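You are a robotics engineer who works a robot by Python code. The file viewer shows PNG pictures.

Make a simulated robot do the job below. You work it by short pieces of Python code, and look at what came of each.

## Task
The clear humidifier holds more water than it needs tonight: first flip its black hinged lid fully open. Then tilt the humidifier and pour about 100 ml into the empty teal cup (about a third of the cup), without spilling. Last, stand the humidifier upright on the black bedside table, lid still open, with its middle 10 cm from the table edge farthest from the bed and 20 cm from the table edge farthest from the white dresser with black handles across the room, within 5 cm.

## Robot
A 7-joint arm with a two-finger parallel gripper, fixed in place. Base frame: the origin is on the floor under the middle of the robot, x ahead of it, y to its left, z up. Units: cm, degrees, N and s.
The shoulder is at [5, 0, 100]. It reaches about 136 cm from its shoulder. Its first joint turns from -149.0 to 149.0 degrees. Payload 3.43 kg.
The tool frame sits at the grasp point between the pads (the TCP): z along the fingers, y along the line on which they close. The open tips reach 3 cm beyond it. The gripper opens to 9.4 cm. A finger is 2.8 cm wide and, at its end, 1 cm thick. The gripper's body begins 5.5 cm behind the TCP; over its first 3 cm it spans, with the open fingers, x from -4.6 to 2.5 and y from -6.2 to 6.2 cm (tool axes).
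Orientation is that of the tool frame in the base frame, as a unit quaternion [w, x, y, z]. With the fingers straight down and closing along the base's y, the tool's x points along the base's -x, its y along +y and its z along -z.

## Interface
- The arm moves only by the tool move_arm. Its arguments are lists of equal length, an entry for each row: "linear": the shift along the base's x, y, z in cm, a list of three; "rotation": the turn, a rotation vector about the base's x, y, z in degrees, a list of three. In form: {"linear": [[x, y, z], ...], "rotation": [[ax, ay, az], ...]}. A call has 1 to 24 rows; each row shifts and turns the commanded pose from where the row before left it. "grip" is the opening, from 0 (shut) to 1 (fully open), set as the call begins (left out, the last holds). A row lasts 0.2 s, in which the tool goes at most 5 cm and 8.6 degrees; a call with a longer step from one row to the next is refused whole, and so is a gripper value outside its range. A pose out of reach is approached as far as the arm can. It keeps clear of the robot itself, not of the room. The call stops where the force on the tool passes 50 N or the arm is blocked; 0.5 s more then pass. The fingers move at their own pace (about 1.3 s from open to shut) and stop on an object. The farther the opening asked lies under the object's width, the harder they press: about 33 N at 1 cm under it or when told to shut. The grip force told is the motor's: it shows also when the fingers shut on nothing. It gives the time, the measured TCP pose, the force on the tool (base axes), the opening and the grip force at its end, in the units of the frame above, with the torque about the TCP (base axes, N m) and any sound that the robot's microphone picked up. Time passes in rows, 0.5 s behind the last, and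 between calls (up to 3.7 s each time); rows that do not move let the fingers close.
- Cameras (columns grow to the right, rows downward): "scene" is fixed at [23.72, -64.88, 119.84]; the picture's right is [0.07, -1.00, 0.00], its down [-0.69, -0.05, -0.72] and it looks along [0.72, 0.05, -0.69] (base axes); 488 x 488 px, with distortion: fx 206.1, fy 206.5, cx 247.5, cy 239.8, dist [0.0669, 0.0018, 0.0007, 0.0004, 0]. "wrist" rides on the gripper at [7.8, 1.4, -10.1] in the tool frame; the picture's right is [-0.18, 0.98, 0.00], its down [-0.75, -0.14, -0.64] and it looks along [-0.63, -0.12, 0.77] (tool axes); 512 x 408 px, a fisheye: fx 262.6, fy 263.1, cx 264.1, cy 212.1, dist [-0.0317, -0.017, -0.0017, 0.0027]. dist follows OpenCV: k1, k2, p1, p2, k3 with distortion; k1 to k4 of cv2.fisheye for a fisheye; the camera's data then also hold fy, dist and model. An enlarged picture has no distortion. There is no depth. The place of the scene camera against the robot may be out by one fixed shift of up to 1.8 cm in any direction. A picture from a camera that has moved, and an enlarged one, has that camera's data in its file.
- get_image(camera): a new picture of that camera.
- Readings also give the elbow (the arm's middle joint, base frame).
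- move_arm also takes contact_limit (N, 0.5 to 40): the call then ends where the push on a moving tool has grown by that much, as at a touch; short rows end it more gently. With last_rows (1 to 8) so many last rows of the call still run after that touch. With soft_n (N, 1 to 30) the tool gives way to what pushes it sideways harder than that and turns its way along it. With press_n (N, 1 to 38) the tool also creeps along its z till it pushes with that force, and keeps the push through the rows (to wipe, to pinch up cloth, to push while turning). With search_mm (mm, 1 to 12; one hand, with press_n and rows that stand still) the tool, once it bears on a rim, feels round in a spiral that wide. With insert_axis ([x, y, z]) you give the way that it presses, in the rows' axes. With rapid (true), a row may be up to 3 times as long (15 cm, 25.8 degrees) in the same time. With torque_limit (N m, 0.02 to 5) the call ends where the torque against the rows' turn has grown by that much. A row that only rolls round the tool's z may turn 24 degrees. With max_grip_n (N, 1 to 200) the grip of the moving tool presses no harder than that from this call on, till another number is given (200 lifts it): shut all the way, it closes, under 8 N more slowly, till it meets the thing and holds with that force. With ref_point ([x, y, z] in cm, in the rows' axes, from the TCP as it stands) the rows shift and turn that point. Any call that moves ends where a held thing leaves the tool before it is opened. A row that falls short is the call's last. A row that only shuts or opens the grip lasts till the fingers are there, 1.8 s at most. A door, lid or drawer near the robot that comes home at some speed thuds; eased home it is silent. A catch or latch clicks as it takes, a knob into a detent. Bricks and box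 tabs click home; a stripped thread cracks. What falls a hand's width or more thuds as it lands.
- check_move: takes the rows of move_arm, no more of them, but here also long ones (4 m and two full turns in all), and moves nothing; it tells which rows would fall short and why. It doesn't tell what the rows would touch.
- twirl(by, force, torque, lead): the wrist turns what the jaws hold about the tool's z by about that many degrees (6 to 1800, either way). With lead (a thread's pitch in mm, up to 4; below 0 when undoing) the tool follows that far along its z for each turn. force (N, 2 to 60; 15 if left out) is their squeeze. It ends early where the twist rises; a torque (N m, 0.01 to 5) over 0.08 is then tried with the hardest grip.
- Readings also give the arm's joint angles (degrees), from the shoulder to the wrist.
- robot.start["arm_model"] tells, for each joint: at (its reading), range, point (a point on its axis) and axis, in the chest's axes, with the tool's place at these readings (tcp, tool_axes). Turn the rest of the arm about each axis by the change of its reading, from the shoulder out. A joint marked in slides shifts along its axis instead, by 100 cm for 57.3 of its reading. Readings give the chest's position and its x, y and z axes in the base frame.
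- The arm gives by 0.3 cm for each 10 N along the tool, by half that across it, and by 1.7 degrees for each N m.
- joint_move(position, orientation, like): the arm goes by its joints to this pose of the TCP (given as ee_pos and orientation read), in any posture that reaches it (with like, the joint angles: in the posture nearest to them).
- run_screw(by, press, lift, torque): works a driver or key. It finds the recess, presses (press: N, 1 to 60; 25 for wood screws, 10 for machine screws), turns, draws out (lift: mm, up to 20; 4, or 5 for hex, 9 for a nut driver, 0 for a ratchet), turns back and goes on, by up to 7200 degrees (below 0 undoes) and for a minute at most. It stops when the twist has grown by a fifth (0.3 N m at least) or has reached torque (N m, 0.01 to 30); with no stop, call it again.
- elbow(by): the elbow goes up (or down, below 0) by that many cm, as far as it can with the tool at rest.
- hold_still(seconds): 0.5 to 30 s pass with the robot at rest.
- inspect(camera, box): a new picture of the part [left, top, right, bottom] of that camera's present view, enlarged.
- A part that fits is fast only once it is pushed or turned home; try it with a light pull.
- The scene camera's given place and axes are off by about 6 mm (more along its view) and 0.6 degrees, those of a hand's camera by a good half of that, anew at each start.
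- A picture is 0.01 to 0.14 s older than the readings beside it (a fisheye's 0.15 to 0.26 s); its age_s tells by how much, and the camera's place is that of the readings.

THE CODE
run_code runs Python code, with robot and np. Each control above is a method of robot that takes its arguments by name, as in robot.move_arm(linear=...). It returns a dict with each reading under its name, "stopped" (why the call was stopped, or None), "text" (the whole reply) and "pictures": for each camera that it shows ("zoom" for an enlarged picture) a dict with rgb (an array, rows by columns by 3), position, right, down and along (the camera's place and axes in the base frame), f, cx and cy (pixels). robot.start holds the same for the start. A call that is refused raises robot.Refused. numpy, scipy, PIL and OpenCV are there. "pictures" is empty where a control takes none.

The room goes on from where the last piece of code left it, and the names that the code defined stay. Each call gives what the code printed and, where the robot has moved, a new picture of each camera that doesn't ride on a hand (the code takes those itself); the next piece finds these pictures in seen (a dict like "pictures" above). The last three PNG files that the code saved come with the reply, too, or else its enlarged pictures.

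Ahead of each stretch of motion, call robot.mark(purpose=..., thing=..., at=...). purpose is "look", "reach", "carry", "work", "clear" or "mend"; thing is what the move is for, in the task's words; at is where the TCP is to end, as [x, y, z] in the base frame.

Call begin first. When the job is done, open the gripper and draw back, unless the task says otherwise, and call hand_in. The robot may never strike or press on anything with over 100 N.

Request:
begin()

```text
The code runs in /workdir/runs/start0.
time_s: 0.0
ee_pos: [50.96, -49.93, 98.05]
orientation: [0.0, -0.001, 1.0, 0.0]
wrist_force: [0.1, 0.0, 0.2]
wrist_torque: [0.03, 0.01, 0.0]
opening: 9.43
grasp_force: 0.1
joint angles: [47.5, 104.9, 6.2, 5.4, 0.0, -104.9, -47.5]
elbow: [44.23, -43.16, 115.45]
chest position: [0.02, -0.07, 100.03]
chest axes: [[1.0, 0.0, 0.0], [0.0, 1.0, 0.0], [0.0, 0.0, 1.0]]
at 0 s; pictures: scene
```

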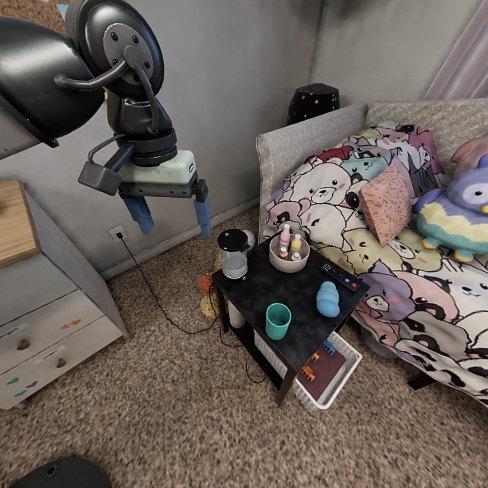

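```python
from PIL import Image
import cv2, json
print(robot.start.keys())
print(robot.start["arm_model"])
p=robot.start['pictures']['scene']
print({k:v for k,v in p.items() if k!='rgb'})
r=robot.inspect(camera='scene',box=[195,200,385,390])
z0=r['pictures']['zoom']; print({k:v for k,v in z0.items() if k!='rgb'}, z0['rgb'].shape)
Image.fromarray(z0['rgb']).save('a.png')
r=robot.inspect(camera='scene',box=[195,215,277,297])
z1=r['pictures']['zoom']
Image.fromarray(z1['rgb']).save('b.png')
r=robot.get_image(camera='wrist')
w0=r['pictures']['wrist'];print({k:v for k,v in w0.items() if k!='rgb'})
Image.fromarray(w0['rgb']).save('c.png')
```

```text
dict_keys(['stopped', 'text', 'time_s', 'ee_pos', 'orientation', 'wrist_force', 'wrist_torque', 'opening', 'grasp_force', 'joint angles', 'elbow', 'chest position', 'chest axes', 'pictures', 'arm_model'])
{'at': [47.47, 104.91, 6.24, 5.35, 0.0, -104.91, -47.47], 'range': [[-147.0, 147.0], [38.0, 138.0], [0.0, 19.0], [0.0, 19.0], [-164.0, 164.0], [-115.0, 115.0], [-172.0, 172.0]], 'point': [[5.0, 0.0, -13.0], [5.0, 0.0, 0.0], [36.94, -34.81, 12.58], [44.35, -42.89, 15.49], [44.35, -42.89, 15.49], [50.88, -50.01, 18.07], [50.88, -50.01, 11.57]], 'axis': [[0.0, 0.0, -1.0], [-0.7369, -0.676, 0.0], [0.6532, -0.7121, 0.2572], [0.6532, -0.7121, 0.2572], [0.6532, -0.7121, 0.2572], [-0.7369, -0.676, 0.0001], [-0.0001, 0.0, -1.0]], 'slides': [False, False, True, True, False, False, False], 'tcp': [50.88, -50.01, -1.93], 'tool_axes': [[-1.0, 0.0, 0.0001], [0.0, 1.0, 0.0], [-0.0001, 0.0, -1.0]]}
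{'position': array([ 23.72, -64.88, 119.84]), 'right': array([ 0.0679, -0.9977,  0.    ]), 'down': array([-0.6911, -0.0471, -0.7212]), 'along': array([ 0.7196,  0.049 , -0.6927]), 'f': 206.1, 'cx': 247.5, 'cy': 239.8, 'fy': 206.5, 'dist': array([0.0669, 0.0018, 0.0007, 0.0004, 0.    ]), 'model': 'radial', 'age_s': 0.125}
{'position': array([ 23.72, -64.88, 119.84]), 'right': array([ 0.0679, -0.9977,  0.    ]), 'down': array([-0.6911, -0.0471, -0.7212]), 'along': array([ 0.7196,  0.049 , -0.6927]), 'f': 542.2, 'cx': 137.2, 'cy': 105.8, 'age_s': 0.125} (488, 488, 3)
{'position': array([ 43.12, -48.63, 108.22]), 'right': array([ 1.835e-01,  9.830e-01, -5.000e-04]), 'down': array([ 0.7542, -0.1404,  0.6415]), 'along': array([ 0.6306, -0.1181, -0.7671]), 'f': 262.6, 'cx': 264.1, 'cy': 212.1, 'fy': 263.1, 'dist': array([-0.0317, -0.017 , -0.0017,  0.0027]), 'model': 'fisheye', 'age_s': 0.172}
at 0 s; pictures: a.png, b.png, c.png
```

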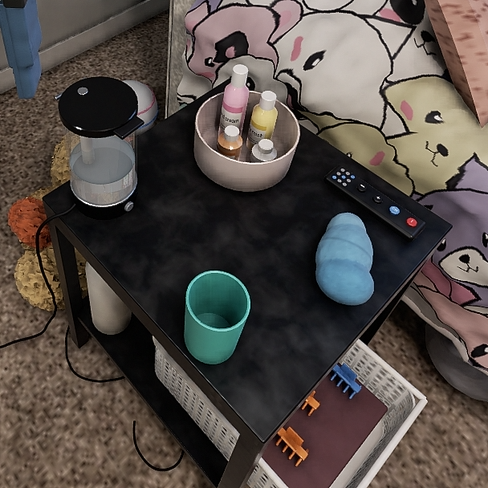

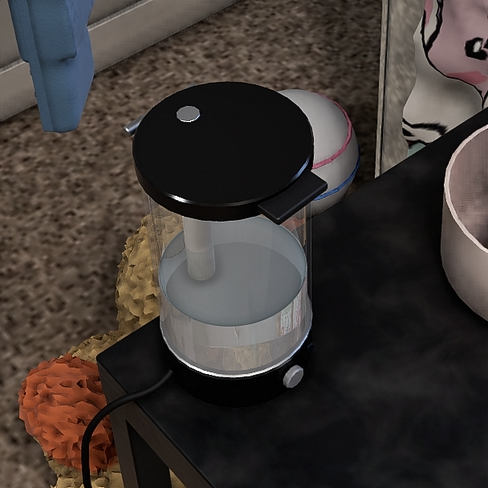

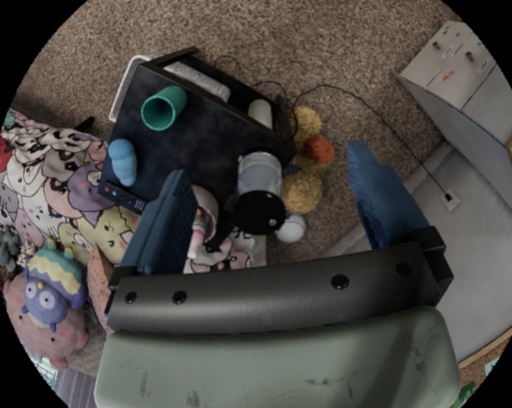

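```python
def zoom(cam,box,name=None):
    r=robot.inspect(camera=cam,box=box); z=r['pictures']['zoom']
    if name: Image.fromarray(z['rgb']).save(name)
    return z
def ray(p,u,v):
    fy=p.get('fy',p['f'])
    if 'dist' in p and p.get('dist') is not None:
        K=np.array([[p['f'],0,p['cx']],[0,fy,p['cy']],[0,0,1]],float)
        pt=np.array([[[u,v]]],float)
        if p['model']=='fisheye': x,y=cv2.fisheye.undistortPoints(pt,K,np.array(p['dist'],float))[0,0]
        else: x,y=cv2.undistortPoints(pt,K,np.array(p['dist'],float))[0,0]
    else: x,y=(u-p['cx'])/p['f'],(v-p['cy'])/fy
    d=x*np.array(p['right'])+y*np.array(p['down'])+np.array(p['along'])
    return np.array(p['position'],float),d/np.linalg.norm(d)
def proj(p,P):
    P=np.atleast_2d(np.array(P,float))-np.array(p['position'])
    c=np.stack([P@p['right'],P@p['down'],P@p['along']],1)
    fy=p.get('fy',p['f'])
    K=np.array([[p['f'],0,p['cx']],[0,fy,p['cy']],[0,0,1]],float)
    if 'dist' in p and p.get('dist') is not None:
        if p['model']=='fisheye': return cv2.fisheye.projectPoints(c[:,None,:],np.zeros(3),np.zeros(3),K,np.array(p['dist'],float))[0][:,0]
        return cv2.projectPoints(c,np.zeros(3),np.zeros(3),K,np.array(p['dist'],float))[0][:,0]
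    return np.stack([c[:,0]/c[:,2]*p['f']+p['cx'],c[:,1]/c[:,2]*fy+p['cy']],1)
def tri(*obs):
    A=np.zeros((3,3));b=np.zeros(3);rs=[]
    for p,u,v in obs:
        o,d=ray(p,u,v);M=np.eye(3)-np.outer(d,d);A+=M;b+=M@o;rs.append((o,M))
    X=np.linalg.solve(A,b)
    return X,[float(np.linalg.norm(M@(X-o))) for o,M in rs]
def onz(p,u,v,z):
    o,d=ray(p,u,v);return o+d*(z-o[2])/d[2]
np.set_printoptions(precision=2,suppress=True)
wz0=zoom('wrist',[90,40,320,270],'a.png')
wz1=zoom('wrist',[210,140,315,245],'b.png')
print({k:v for k,v in wz0.items() if k!='rgb'},wz0['rgb'].shape)
s0=robot.start['pictures']['scene']
Image.fromarray(s0['rgb']).resize((976,976),Image.LANCZOS).save('c.png')
```

```text
{'position': array([ 43.12, -48.63, 108.22]), 'right': array([ 0.18,  0.98, -0.  ]), 'down': array([ 0.75, -0.14,  0.64]), 'along': array([ 0.63, -0.12, -0.77]), 'f': 390.3, 'cx': 409.6, 'cy': 404.8, 'age_s': 0.172} (512, 512, 3)
at 0 s; pictures: a.png, b.png, c.png
```

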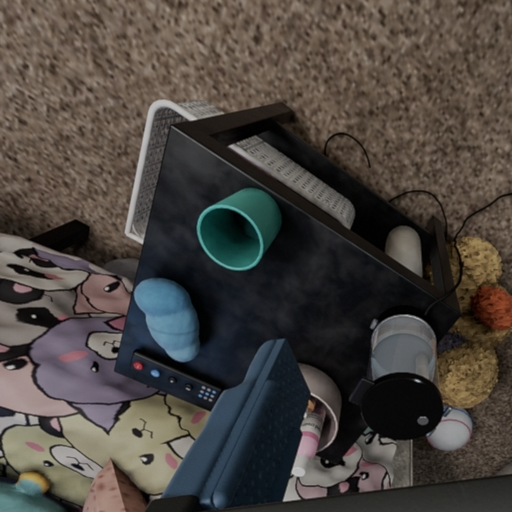

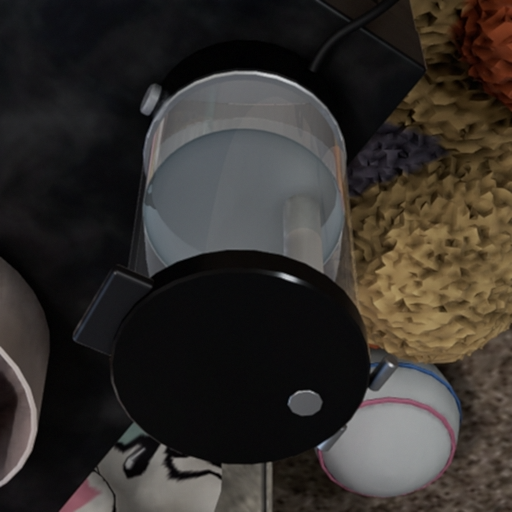

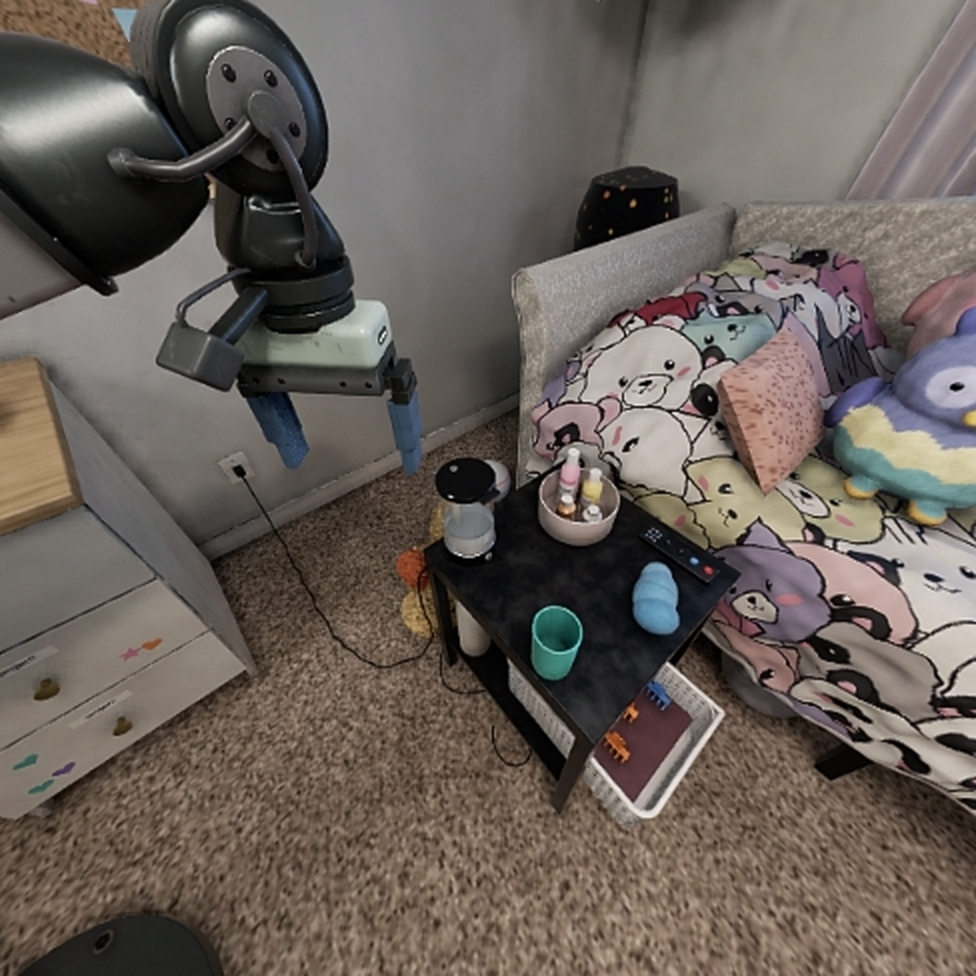

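```python
pts={'A':((z1,97,355),(wz1,424,66)),'B':((z0,264,442),(wz0,172,124)),'C':((z0,453,226),(wz0,114,370)),
'nozzle':((z1,188.5,113.5),(wz1,305,403)),
'button':((z1,294,377),(wz1,149,99)),
'tab_c1':((z1,277,219),(wz1,117,267)),
'tab_c2':((z1,327,184),(wz1,75,341)),
'hinge_end':((z1,127,131),(wz1,390,365)),
'cuprim':((z0,218,300),(wz0,230.5,237)),
'red':((z0,412,222),(wz0,137,366)),
'cord':((z1,170,376),(wz1,315,68)),
}
P={}
for k,v in pts.items():
    P[k],e=tri(*v);print(k,P[k],np.array(e))
print(np.linalg.norm(P['A']-P['B']),np.linalg.norm(P['C']-P['B']))
zc=zoom('scene',[255,295,305,345],'a.png')
zd=zoom('wrist',[330,0,512,182],'b.png')
Image.fromarray(w0['rgb']).resize((1024,816),Image.LANCZOS).save('c.png')
```

```text
A [ 73.62 -46.24  50.52] [0.53 0.53]
B [ 42.17 -77.68  50.63] [0.24 0.24]
C [  73.68 -109.66   49.25] [0.18 0.18]
nozzle [ 78.53 -53.51  69.22] [0.23 0.23]
button [ 72.14 -60.21  51.6 ] [0.29 0.29]
tab_c1 [ 70.06 -59.63  69.28] [0.28 0.28]
tab_c2 [ 73.44 -62.31  69.  ] [0.13 0.13]
hinge_end [ 78.08 -49.67  67.99] [0.19 0.19]
cuprim [ 53.42 -71.96  60.81] [0.25 0.25]
red [  72.1  -102.16   52.07] [0.08 0.08]
cord [ 72.71 -51.62  50.13] [0.29 0.29]
44.469138405757235 44.9164973445677
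at 0 s; pictures: a.png, b.png, c.png
```

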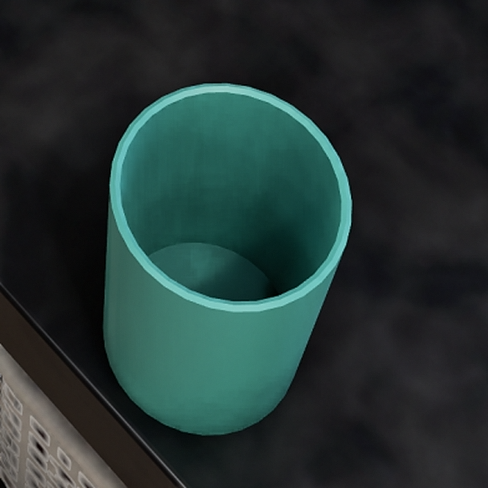

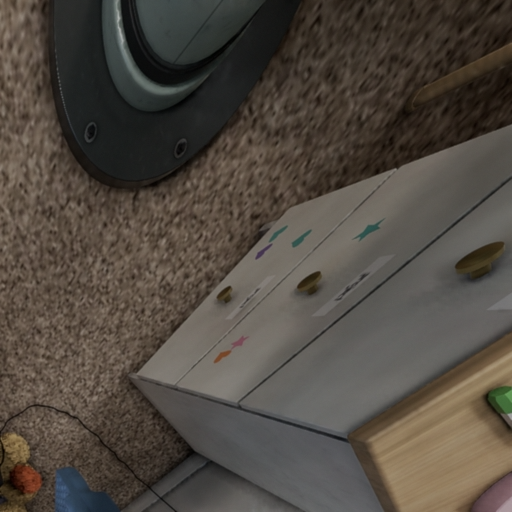

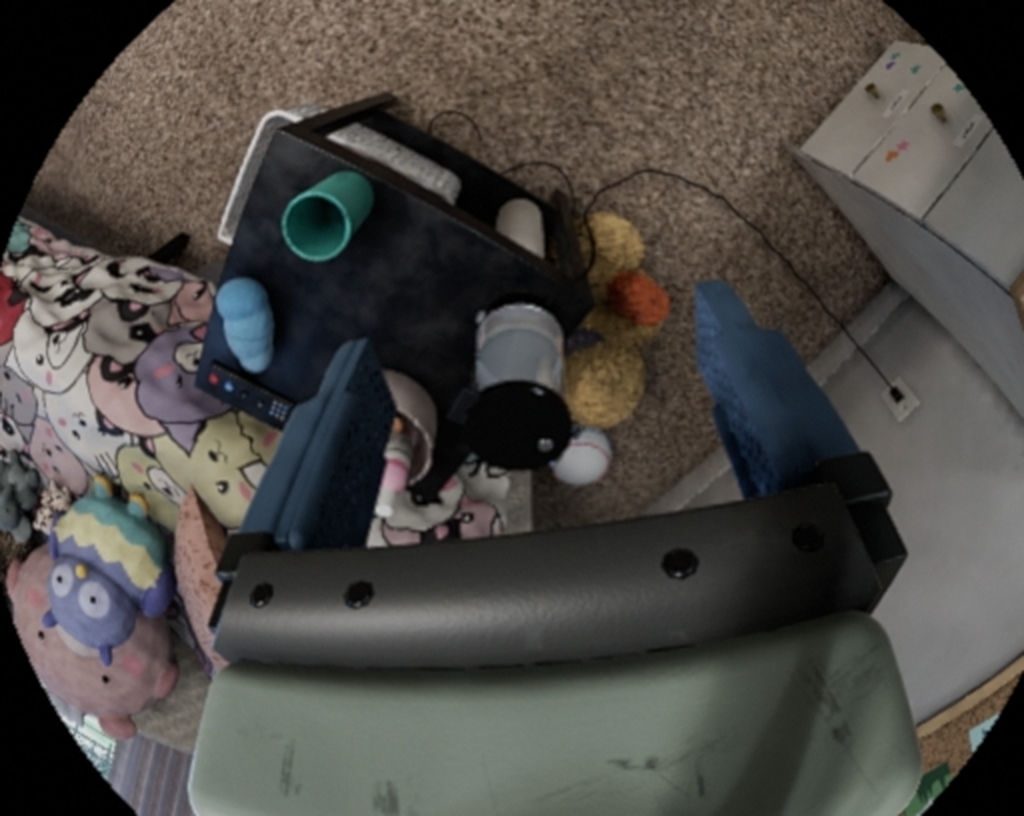

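```python
from scipy.spatial.transform import Rotation as Rot
def Rq(q): return Rot.from_quat([q[1],q[2],q[3],q[0]])
def draw(p,polys,name,scale=2,gamma=1.0,col=(255,0,0),dots=False):
    im=(255*(p['rgb']/255.)**gamma).astype(np.uint8)
    im=cv2.resize(im,None,fx=scale,fy=scale,interpolation=cv2.INTER_CUBIC)
    for Q in polys:
        uv=(proj(p,Q)+0.5)*scale-0.5
        if dots or len(uv)==1:
            for a in uv: cv2.circle(im,(int(round(a[0])),int(round(a[1]))),1,col,-1)
        else: cv2.polylines(im,[np.round(uv*16).astype(np.int32)],False,col,1,cv2.LINE_AA,4)
    Image.fromarray(im).save(name)
st=robot.start
def fingers(st):
    R=Rq(st['orientation']).as_matrix();t=np.array(st['ee_pos']);o=st['opening']/2;out=[]
    for s in(1,-1):
        Q=np.array([[-1.4,s*o,3],[1.4,s*o,3],[1.4,s*(o+1),3],[-1.4,s*(o+1),3],[-1.4,s*o,3],[-1.4,s*o,-5.5],[1.4,s*o,-5.5],[1.4,s*o,3]])
        out.append(Q@R.T+t)
    return out
zf=zoom('scene',[105,140,225,260])
draw(zf,fingers(st),'a.png')
draw(z1,[],'b.png',gamma=0.55)
draw(w0,fingers(st),'c.png',gamma=0.7)
```

```text
at 0 s; pictures: a.png, b.png, c.png
```

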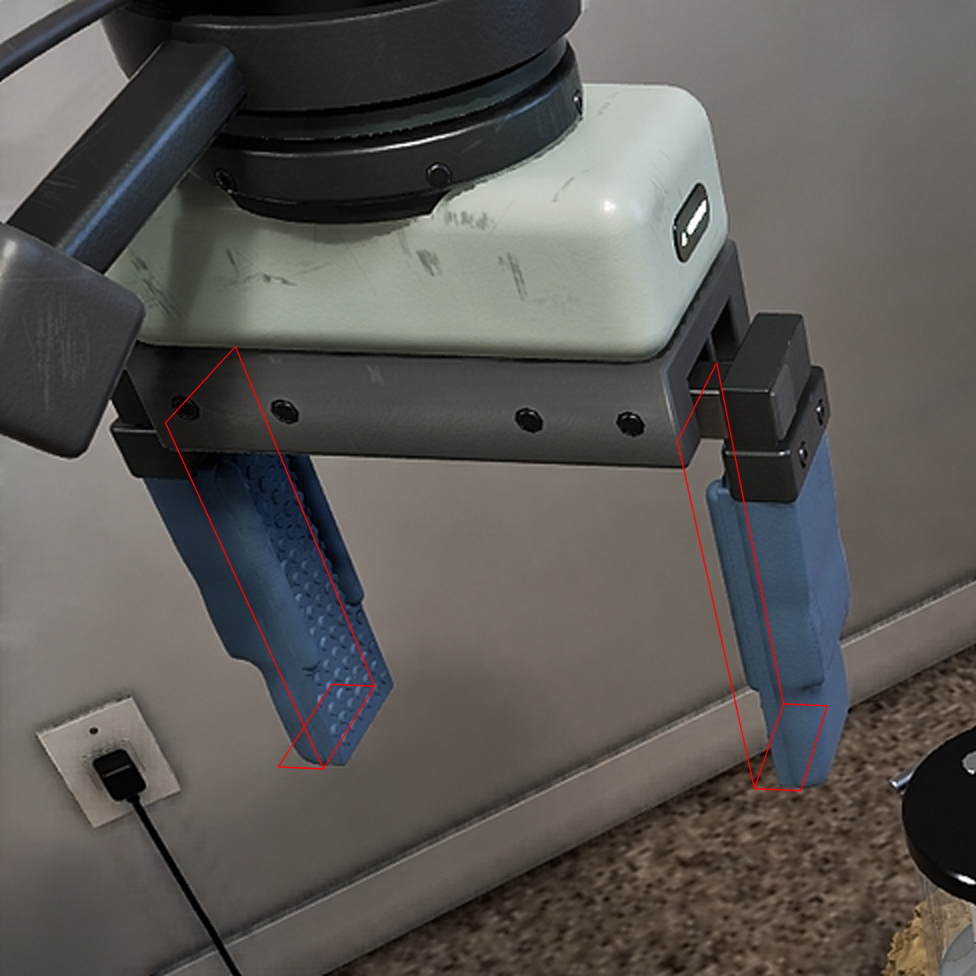

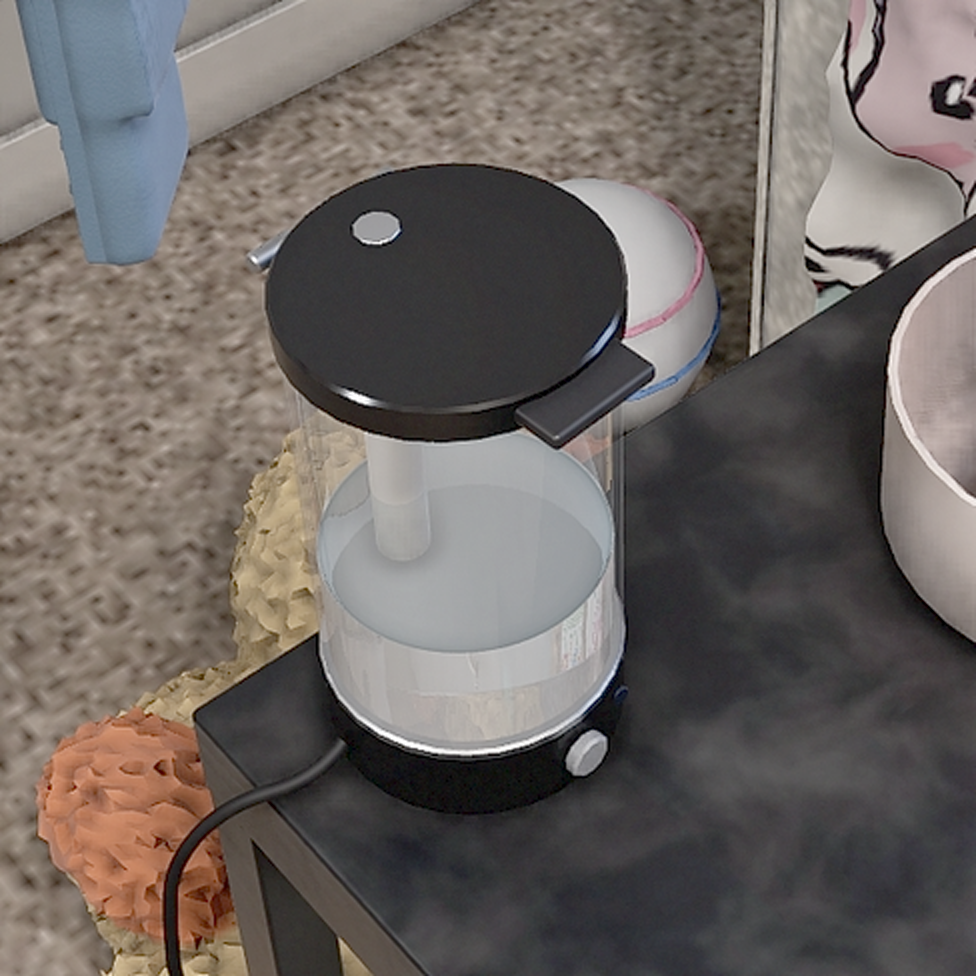

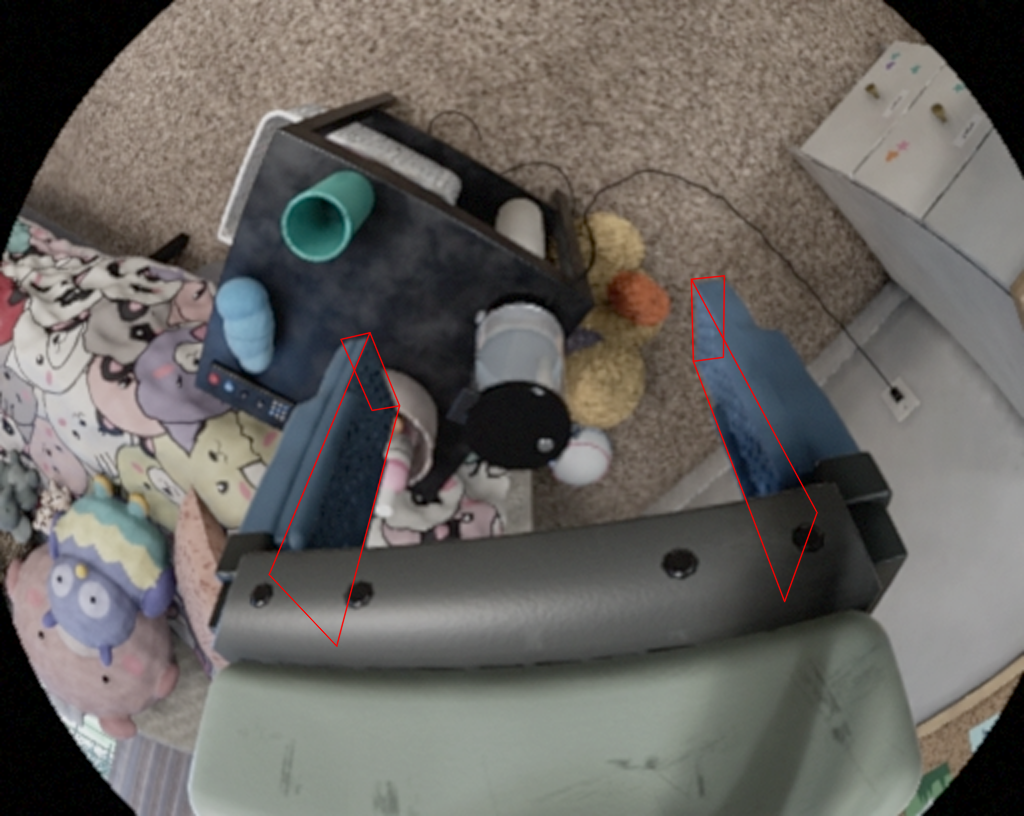

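```python
draw(wz1,[],'a.png',gamma=0.55)
draw(z0,[],'b.png',gamma=0.55)
draw(wz0,[],'c.png',gamma=0.55)
```

```text
at 0 s; pictures: a.png, b.png, c.png
```

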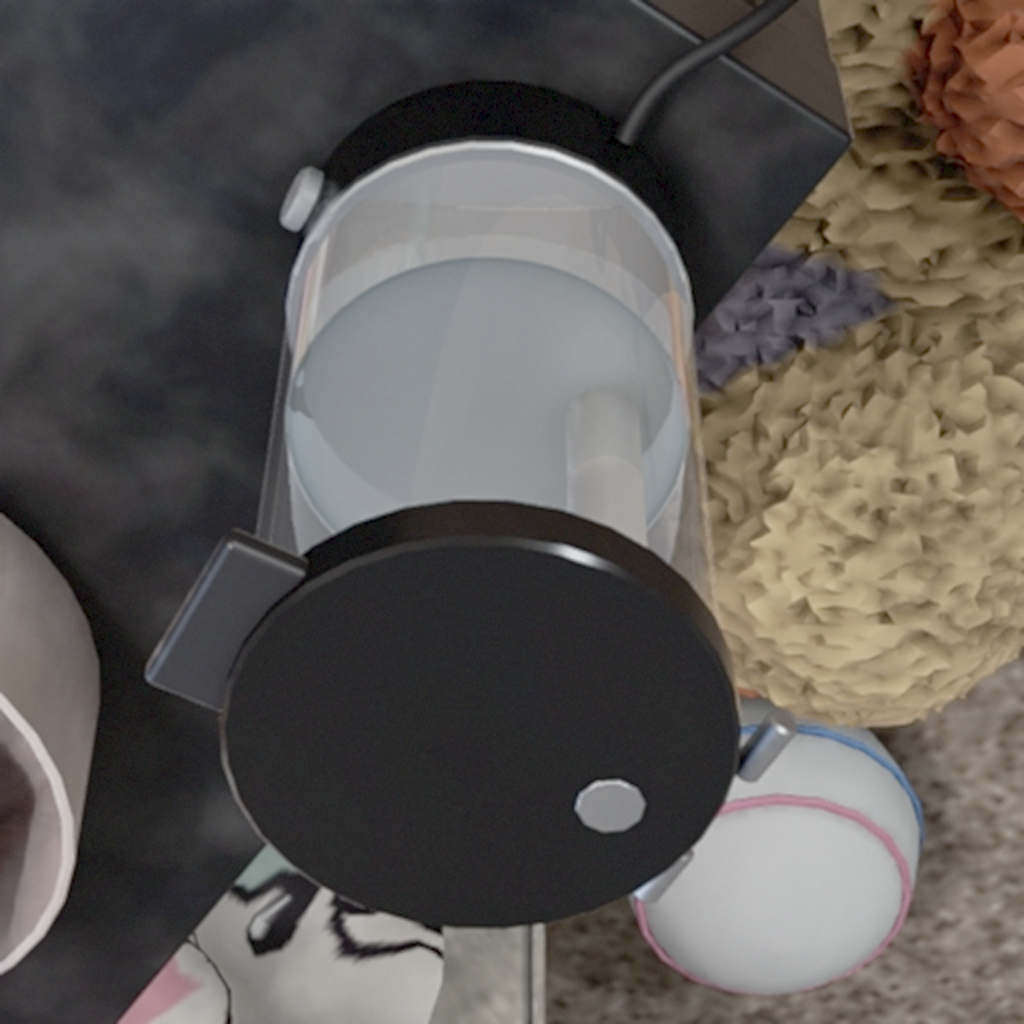

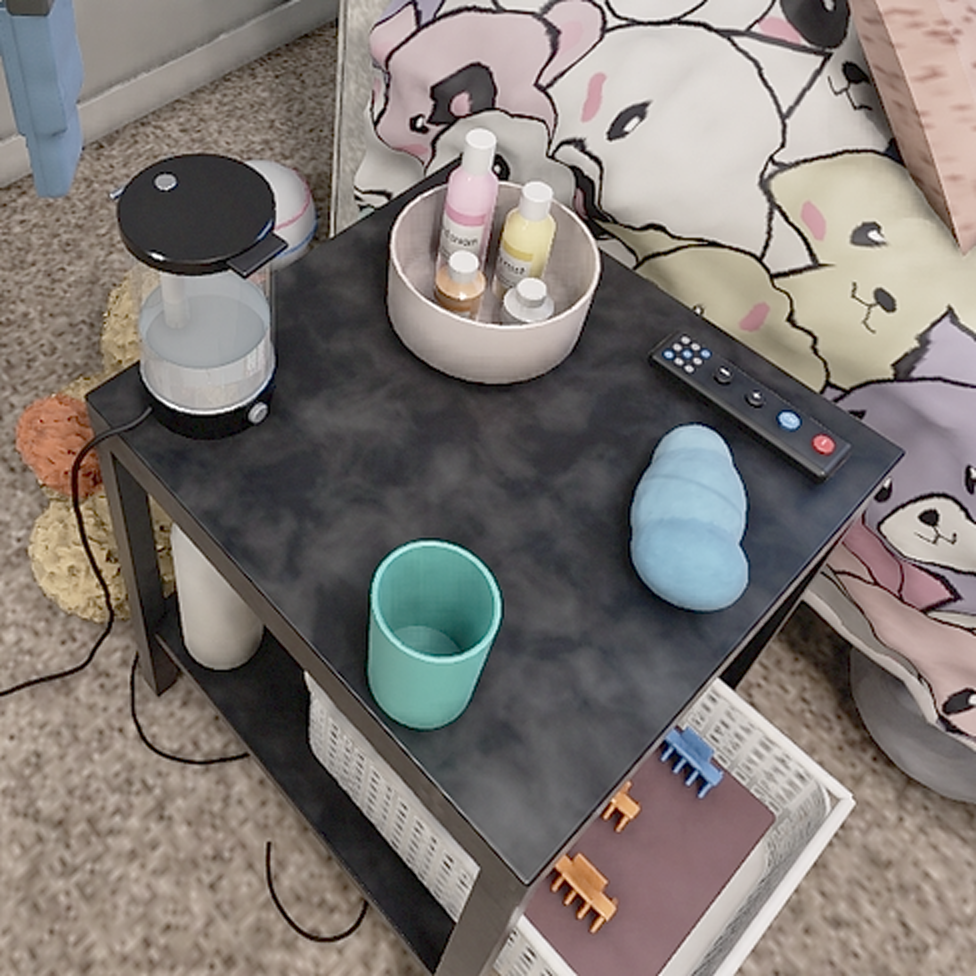

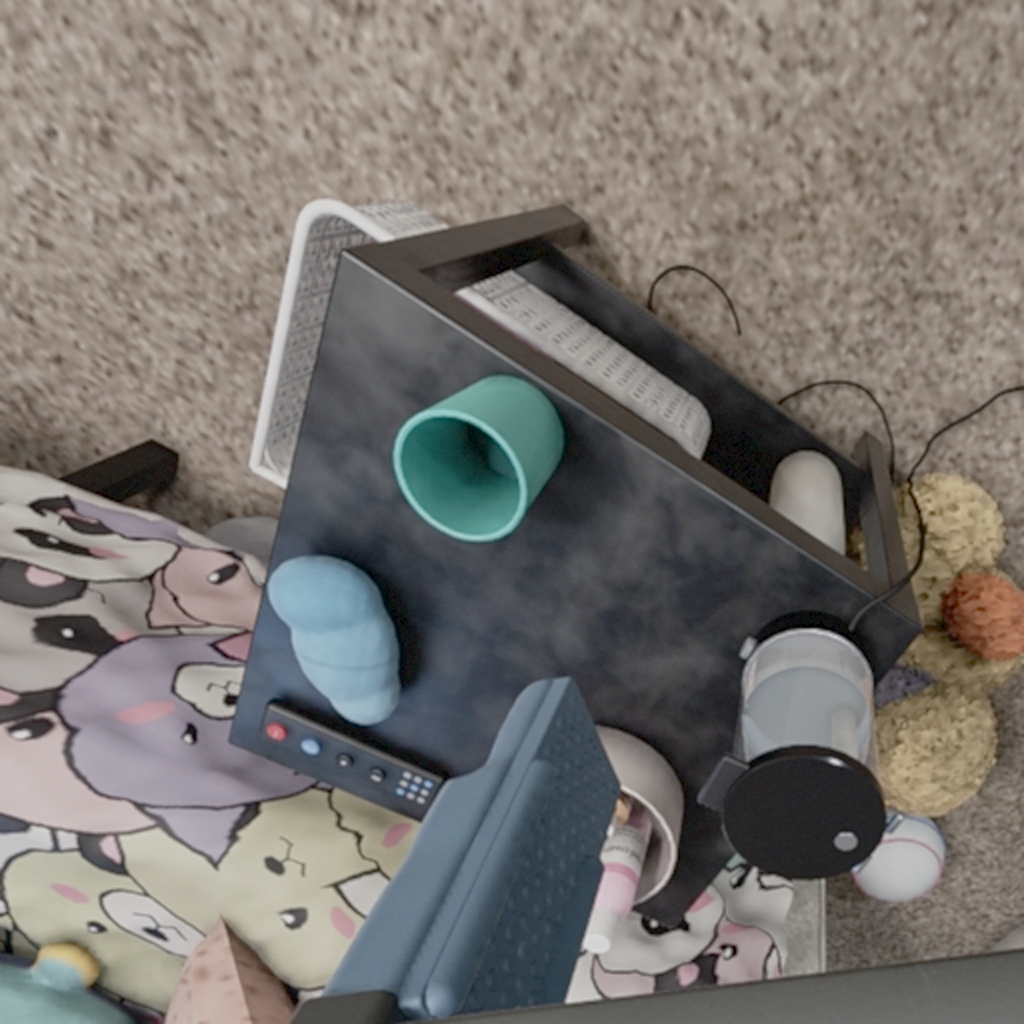

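```python
from scipy.optimize import least_squares
def corr(p,c):
    q=dict(p);M=np.stack([p['right'],p['down'],p['along']],1)
    M2=M@Rot.from_rotvec(np.radians(c[3:])).as_matrix()
    q['position']=np.array(p['position'])+M@c[:3];q['right'],q['down'],q['along']=M2.T
    return q
def isscene(p): return np.allclose(p['position'],s0['position'],atol=0.05)
h=lambda U:(np.array(U,float)+0.5)/2-0.5
PO={'A':[(z1,195,712),(wz1,849,139)],'B':[(z0,527,884),(wz0,343,250)],'C':[(z0,905,453),(wz0,229,740)],
'nozzle':[(z1,377,227),(wz1,610,806)],'t1':[(z1,555,441),(wz1,234,540)],'t2':[(z1,653,368),(wz1,148,678)],
'red':[(z0,823,443),(wz0,275,731)],'blue':[(z0,788,420),(wz0,310,746)],'pink':[(z0,480,138),(wz0,596,943)],
'hinge':[(z1,255,262),(wz1,783,722)],'button':[(z1,590,755),(wz1,296,197)]}
F=fingers(st)
FX=[(zf,345,765,F[0][1]),(zf,393,686,F[0][0]),(zf,778,787,F[1][1]),(wz0,571,677,F[1][1]),(wz0,621,787,F[1][0])]
CO={'lid':('h',[(z1,[(450,165),(350,188),(290,235),(268,295),(290,360),(350,397),(440,411),(510,400),(590,358),(622,315),(620,250),(560,187)]),(wz1,[(480,541),(570,553),(400,548),(280,606),(225,715),(240,805),(330,890),(480,925),(620,900),(720,810),(738,750)])],69,4.8),
'ring':('h',[(z1,[(470,755),(400,742),(350,710),(322,665),(550,738),(600,700),(622,660)]),(wz1,[(480,141),(400,157),(330,205),(290,280),(560,152),(640,200),(688,280)])],54,4.5),
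'bot':('h',[(z1,[(470,813),(400,797),(350,762),(540,802)]),(wz1,[(480,81),(400,100),(345,143),(560,91),(620,122)])],50,4.5),
'water':('h',[(z1,[(470,652),(400,642),(345,605),(320,550),(550,630),(600,585),(613,535),(570,455)]),(wz1,[(480,258),(400,274),(330,325),(290,420),(310,495),(560,268),(640,315),(688,410),(670,495)])],58,4.2),
'rim':('c',[(zc,[(2*a,2*b) for a,b in[(225,83),(111,180),(352,205),(245,311),(150,110),(310,118),(150,270),(320,277)]]),(wz0,[(394,458),(440,408),(528,490),(480,542),(420,513),(500,435)])],61,3.7),
'cbot':('c',[(zc,[(2*a,2*b) for a,b in[(205,435),(150,418),(115,380),(260,420)]]),(wz0,[(505,376),(545,395),(564,435)])],50,3.3)}
def solve(verbose=True):
    pk=list(PO);ck=list(CO)
    x0=[0]*12+[76,-56,53.5,-72,50]
    for k in pk: x0+=list(tri(*[(p,*h((u,v))) for p,u,v in PO[k]])[0])
    for k in ck: x0+=[CO[k][2],CO[k][3]]
    def res(x):
        cs,cw=x[:6],x[6:12];cache={}
        def C(p):
            if id(p) not in cache: cache[id(p)]=corr(p,cs if isscene(p) else cw)
            return cache[id(p)]
        r=list(cs/np.array([.9,.9,1,.5,.5,.5]))+list(cw/np.array([.25,.25,.3,.3,.3,.3]))
        X={k:x[17+3*i:20+3*i] for i,k in enumerate(pk)}
        for k in pk:
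            for p,u,v in PO[k]:
                o,d=ray(C(p),*h((u,v)));e=X[k]-o;r+=list((e-d*(e@d))/0.07)
        for p,u,v,Q in FX:
            o,d=ray(C(p),*h((u,v)));e=Q-o;r+=list((e-d*(e@d))/0.12)
        for k in 'ABC': r.append((X[k][2]-x[16])/0.05)
        r.append(((X['A']-X['B'])@(X['C']-X['B']))/45/0.1)
        n=17+3*len(pk)
        for i,k in enumerate(ck):
            z,R=x[n+2*i:n+2*i+2];c=x[12:14] if CO[k][0]=='h' else x[14:16]
            for p,L in CO[k][1]:
                for uv in L: r.append((np.linalg.norm(onz(C(p),*h(uv),z)[:2]-c)-R)/0.08)
            if k in('bot','cbot'): r.append((z-x[16])/0.1)
        return np.array(r)
    s=least_squares(res,np.array(x0,float),loss='soft_l1',f_scale=2);x=s.x
    sd=np.sqrt(np.diag(np.linalg.inv(s.jac.T@s.jac)))
    X={k:x[17+3*i:20+3*i] for i,k in enumerate(pk)};n=17+3*len(pk)
    if verbose:
        print('cost',s.cost,len(s.fun));print('cs',x[:6],'cw',x[6:12]);print('hum',x[12:14],'cup',x[14:16],'zt',x[16],'sd',sd[12:17])
        for k in pk: print(k,X[k])
        for i,k in enumerate(ck): print(k,x[n+2*i:n+2*i+2])
    return x,X
x,X=solve()
cs,cw=x[:6],x[6:12]
CC=lambda p:corr(p,cs if isscene(p) else cw)
```

```text
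cost 15.431782117054542 183
cs [-0.19 -0.11  0.41 -0.14 -0.6  -0.15] cw [ 0.03 -0.22  0.08 -0.23 -0.17  0.12]
hum [ 74.14 -55.5 ] cup [ 53.06 -71.1 ] zt 52.448147356250374 sd [0.58 0.16 0.25 0.35 1.  ]
A [ 72.45 -46.15  52.45]
B [ 42.08 -76.65  52.45]
C [  71.73 -106.26   52.45]
nozzle [ 75.92 -53.22  71.74]
t1 [ 68.61 -59.09  71.03]
t2 [ 71.35 -61.54  71.24]
red [ 70.27 -99.22  55.08]
blue [ 72.18 -97.36  54.99]
pink [ 86.3  -74.72  68.  ]
hinge [ 75.47 -49.59  70.5 ]
button [ 70.44 -59.63  54.29]
lid [71.43  5.09]
ring [55.71  5.05]
bot [52.46  5.01]
water [60.38  4.63]
rim [62.35  3.56]
cbot [52.44  3.25]
at 0 s; pictures: none, as the robot has not moved
```

```python
from scipy.spatial.transform import Slerp
from scipy.interpolate import CubicSpline, PchipInterpolator
Z=np.array([0,0,1.])
cmd={'p':np.array(st['ee_pos'],float),'R':Rq(st['orientation'])}
LOG=[]
def show(r):
    print('t',r['time_s'],'pos',r['ee_pos'],'F',r['wrist_force'],'T',r['wrist_torque'],'open',r['opening'],r['grasp_force'],'J',r['joint angles'],'stop',r['stopped'],[ (k,r[k]) for k in r if 'sound' in k or 'mean' in k])
def rows(poses):
    p,R=cmd['p'],cmd['R'];L=[];A=[]
    for q,S in poses:
        L.append([float(v) for v in q-p]);A.append([float(v) for v in np.degrees((S*R.inv()).as_rotvec())]);p,R=q,S
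    return L,A
def check(poses):
    L,A=rows(poses);print('rows',len(L),'max step',np.linalg.norm(L,axis=1).max(),np.linalg.norm(A,axis=1).max())
    print(robot.check_move(linear=L,rotation=A)['text'])
def go(poses,**kw):
    global last
    L,A=rows(poses);r=robot.move_arm(linear=L,rotation=A,**kw);last=r;LOG.append(r)
    if r['stopped']: cmd['p'],cmd['R']=np.array(r['ee_pos'],float),Rq(r['orientation'])
    else: cmd['p'],cmd['R']=np.array(poses[-1][0]),poses[-1][1]
    show(r);return r
def ease(N,a=0.3):
    t=np.arange(1,N+1)/N;v=1/(1-a)
    return np.where(t<a,v*t*t/(2*a),np.where(t>1-a,1-v*(1-t)**2/(2*a),v*(t-a/2)))
def line(p,R,N):
    sl=Slerp([0,1],Rot.concatenate([cmd['R'],R]))
    return [(cmd['p']+(p-cmd['p'])*s,sl(min(s,1))) for s in ease(N)]
H=np.array([74.14,-55.5,0]);az=np.radians(228.5);e=np.array([np.cos(az),np.sin(az),0]);n=np.cross(Z,e)
def Rp(pitch):
    a=np.radians(pitch);z=n*np.cos(a)-Z*np.sin(a);return Rot.from_matrix(np.stack([e,np.cross(z,e),z],1))
pre=H+8.2*e-7.7*n+68.6*Z;print(e,n,pre)
path=line(pre,Rp(35),14);check(path)
```

```text
[-0.66 -0.75  0.  ] [ 0.75 -0.66  0.  ] [ 62.94 -56.54  68.6 ]
rows 14 max step 3.3135696964506516 7.345153695619158
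every row is in reach
at 0 s; pictures: scene
```

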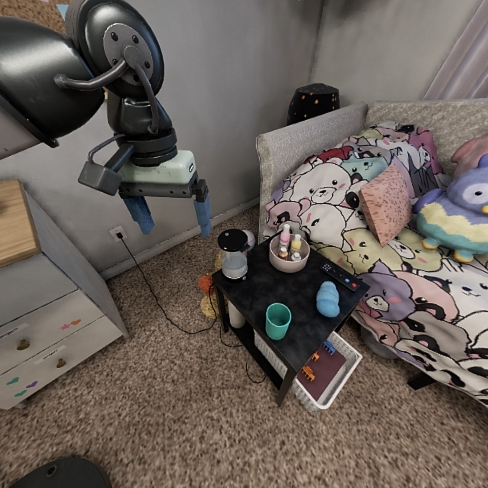

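```python
robot.mark(purpose='reach',thing='black hinged lid of the humidifier',at=[float(v) for v in pre])
r=go(path,grip=0.0)
print(r['text']);print(r['pictures'].keys())
w1=robot.get_image(camera='wrist')['pictures']['wrist']
def circ(c,z,R,N=60):
    t=np.linspace(0,2*np.pi,N);return np.stack([c[0]+R*np.cos(t),c[1]+R*np.sin(t),z+0*t],1)
draw(CC(w1),[circ(H,71.43,5.09),circ(H,55.71,5.05),[X['t1']],[X['t2']]],'a.png',gamma=0.6)
z2=zoom('scene',[195,215,277,297]);st1=r
draw(CC(z2),fingers(r),'b.png',gamma=0.6)
```

```text
t 3.1 pos [62.79, -56.57, 68.53] F [0.5, 0.1, -0.6] T [0.02, 0.0, -0.02] open 0.02 22.8 J [45.2, 72.8, 5.4, 4.6, 9.8, -18.2, -101.3] stop None []
time_s: 3.1
ee_pos: [62.79, -56.57, 68.53]
orientation: [0.19, -0.364, 0.809, -0.421]
wrist_force: [0.5, 0.1, -0.6]
wrist_torque: [0.02, 0.0, -0.02]
opening: 0.02
grasp_force: 22.8
joint angles: [45.2, 72.8, 5.4, 4.6, 9.8, -18.2, -101.3]
elbow: [43.64, -38.87, 83.01]
joints allow a turn about the tool's z of: [270.0, -70.0]
chest position: [0.02, -0.07, 100.03]
chest axes: [[1.0, 0.0, 0.0], [0.0, 1.0, 0.0], [0.0, 0.0, 1.0]]
dict_keys([])
at 3 s; pictures: scene, a.png, b.png
```

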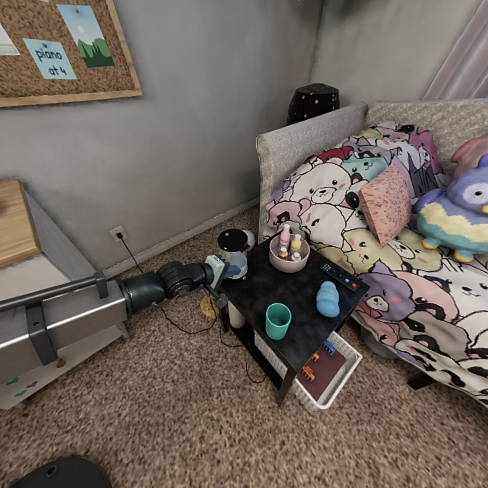

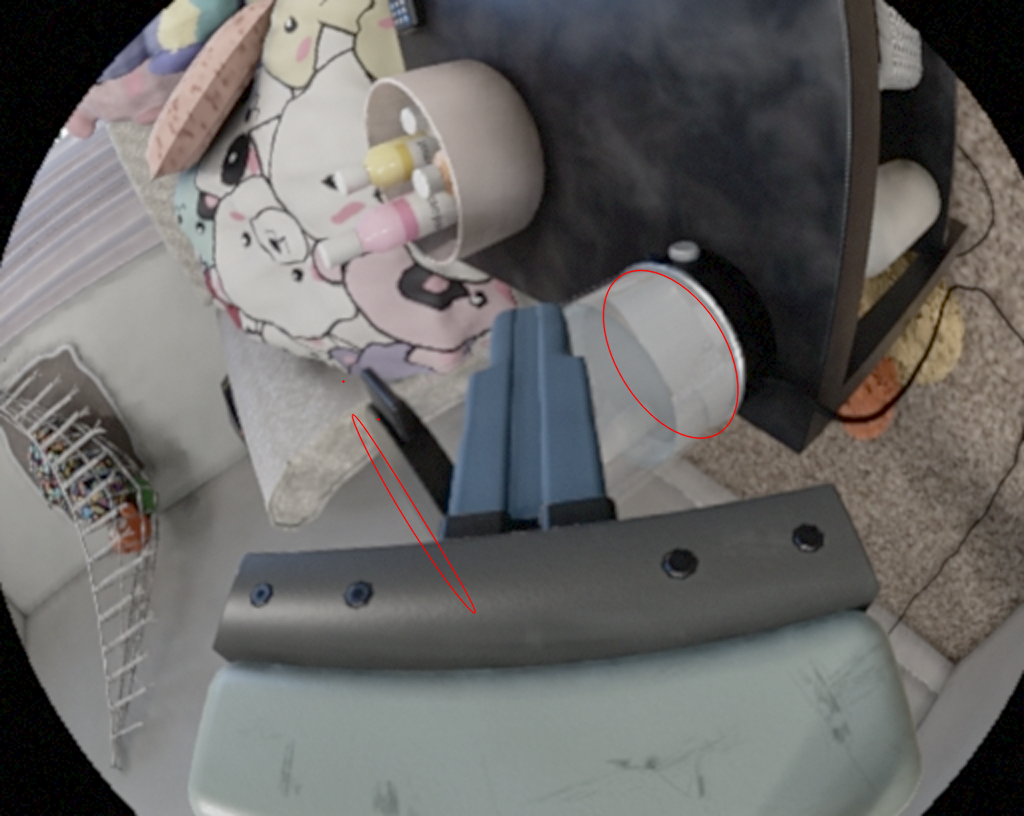

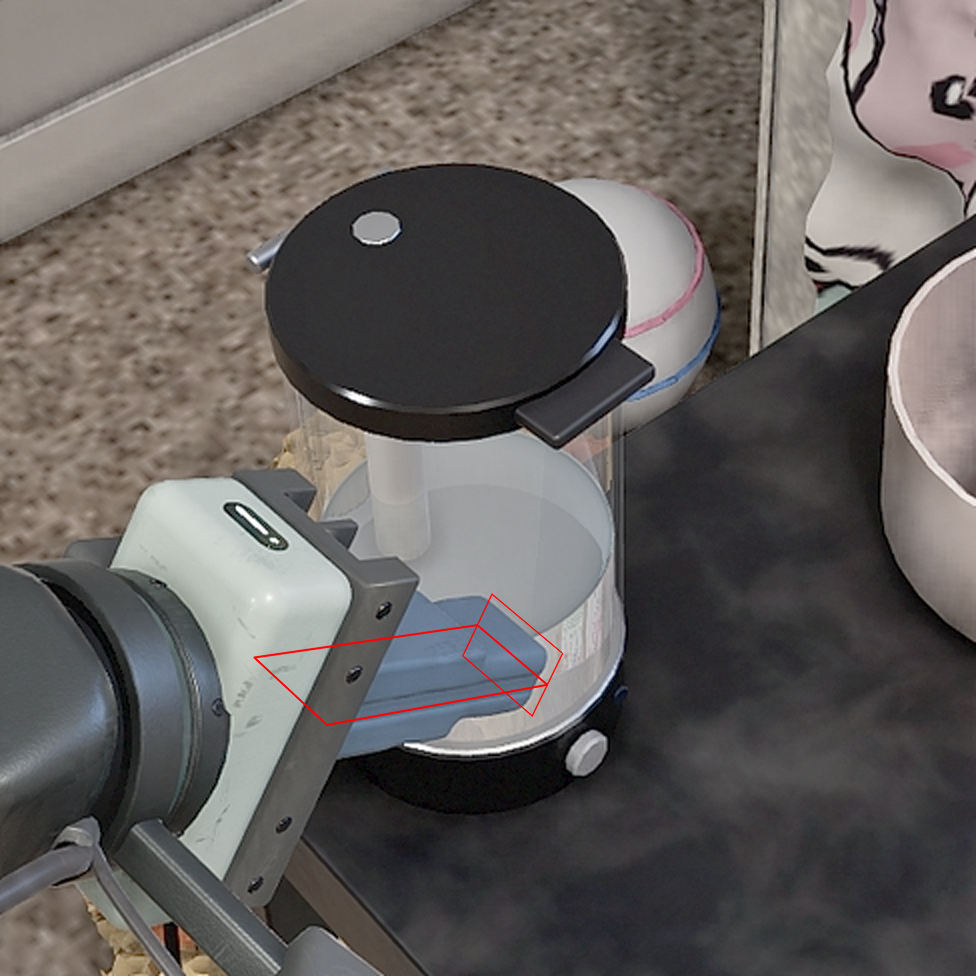

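```python
wz2=zoom('wrist',[160,130,300,270]);draw(wz2,[],'a.png',gamma=0.55)
wz3=zoom('wrist',[285,105,425,245]);draw(wz3,[],'b.png',gamma=0.55)
wz4=zoom('wrist',[140,5,280,145]);draw(wz4,[],'c.png',gamma=0.8)
```

```text
at 3 s; pictures: a.png, b.png, c.png
```

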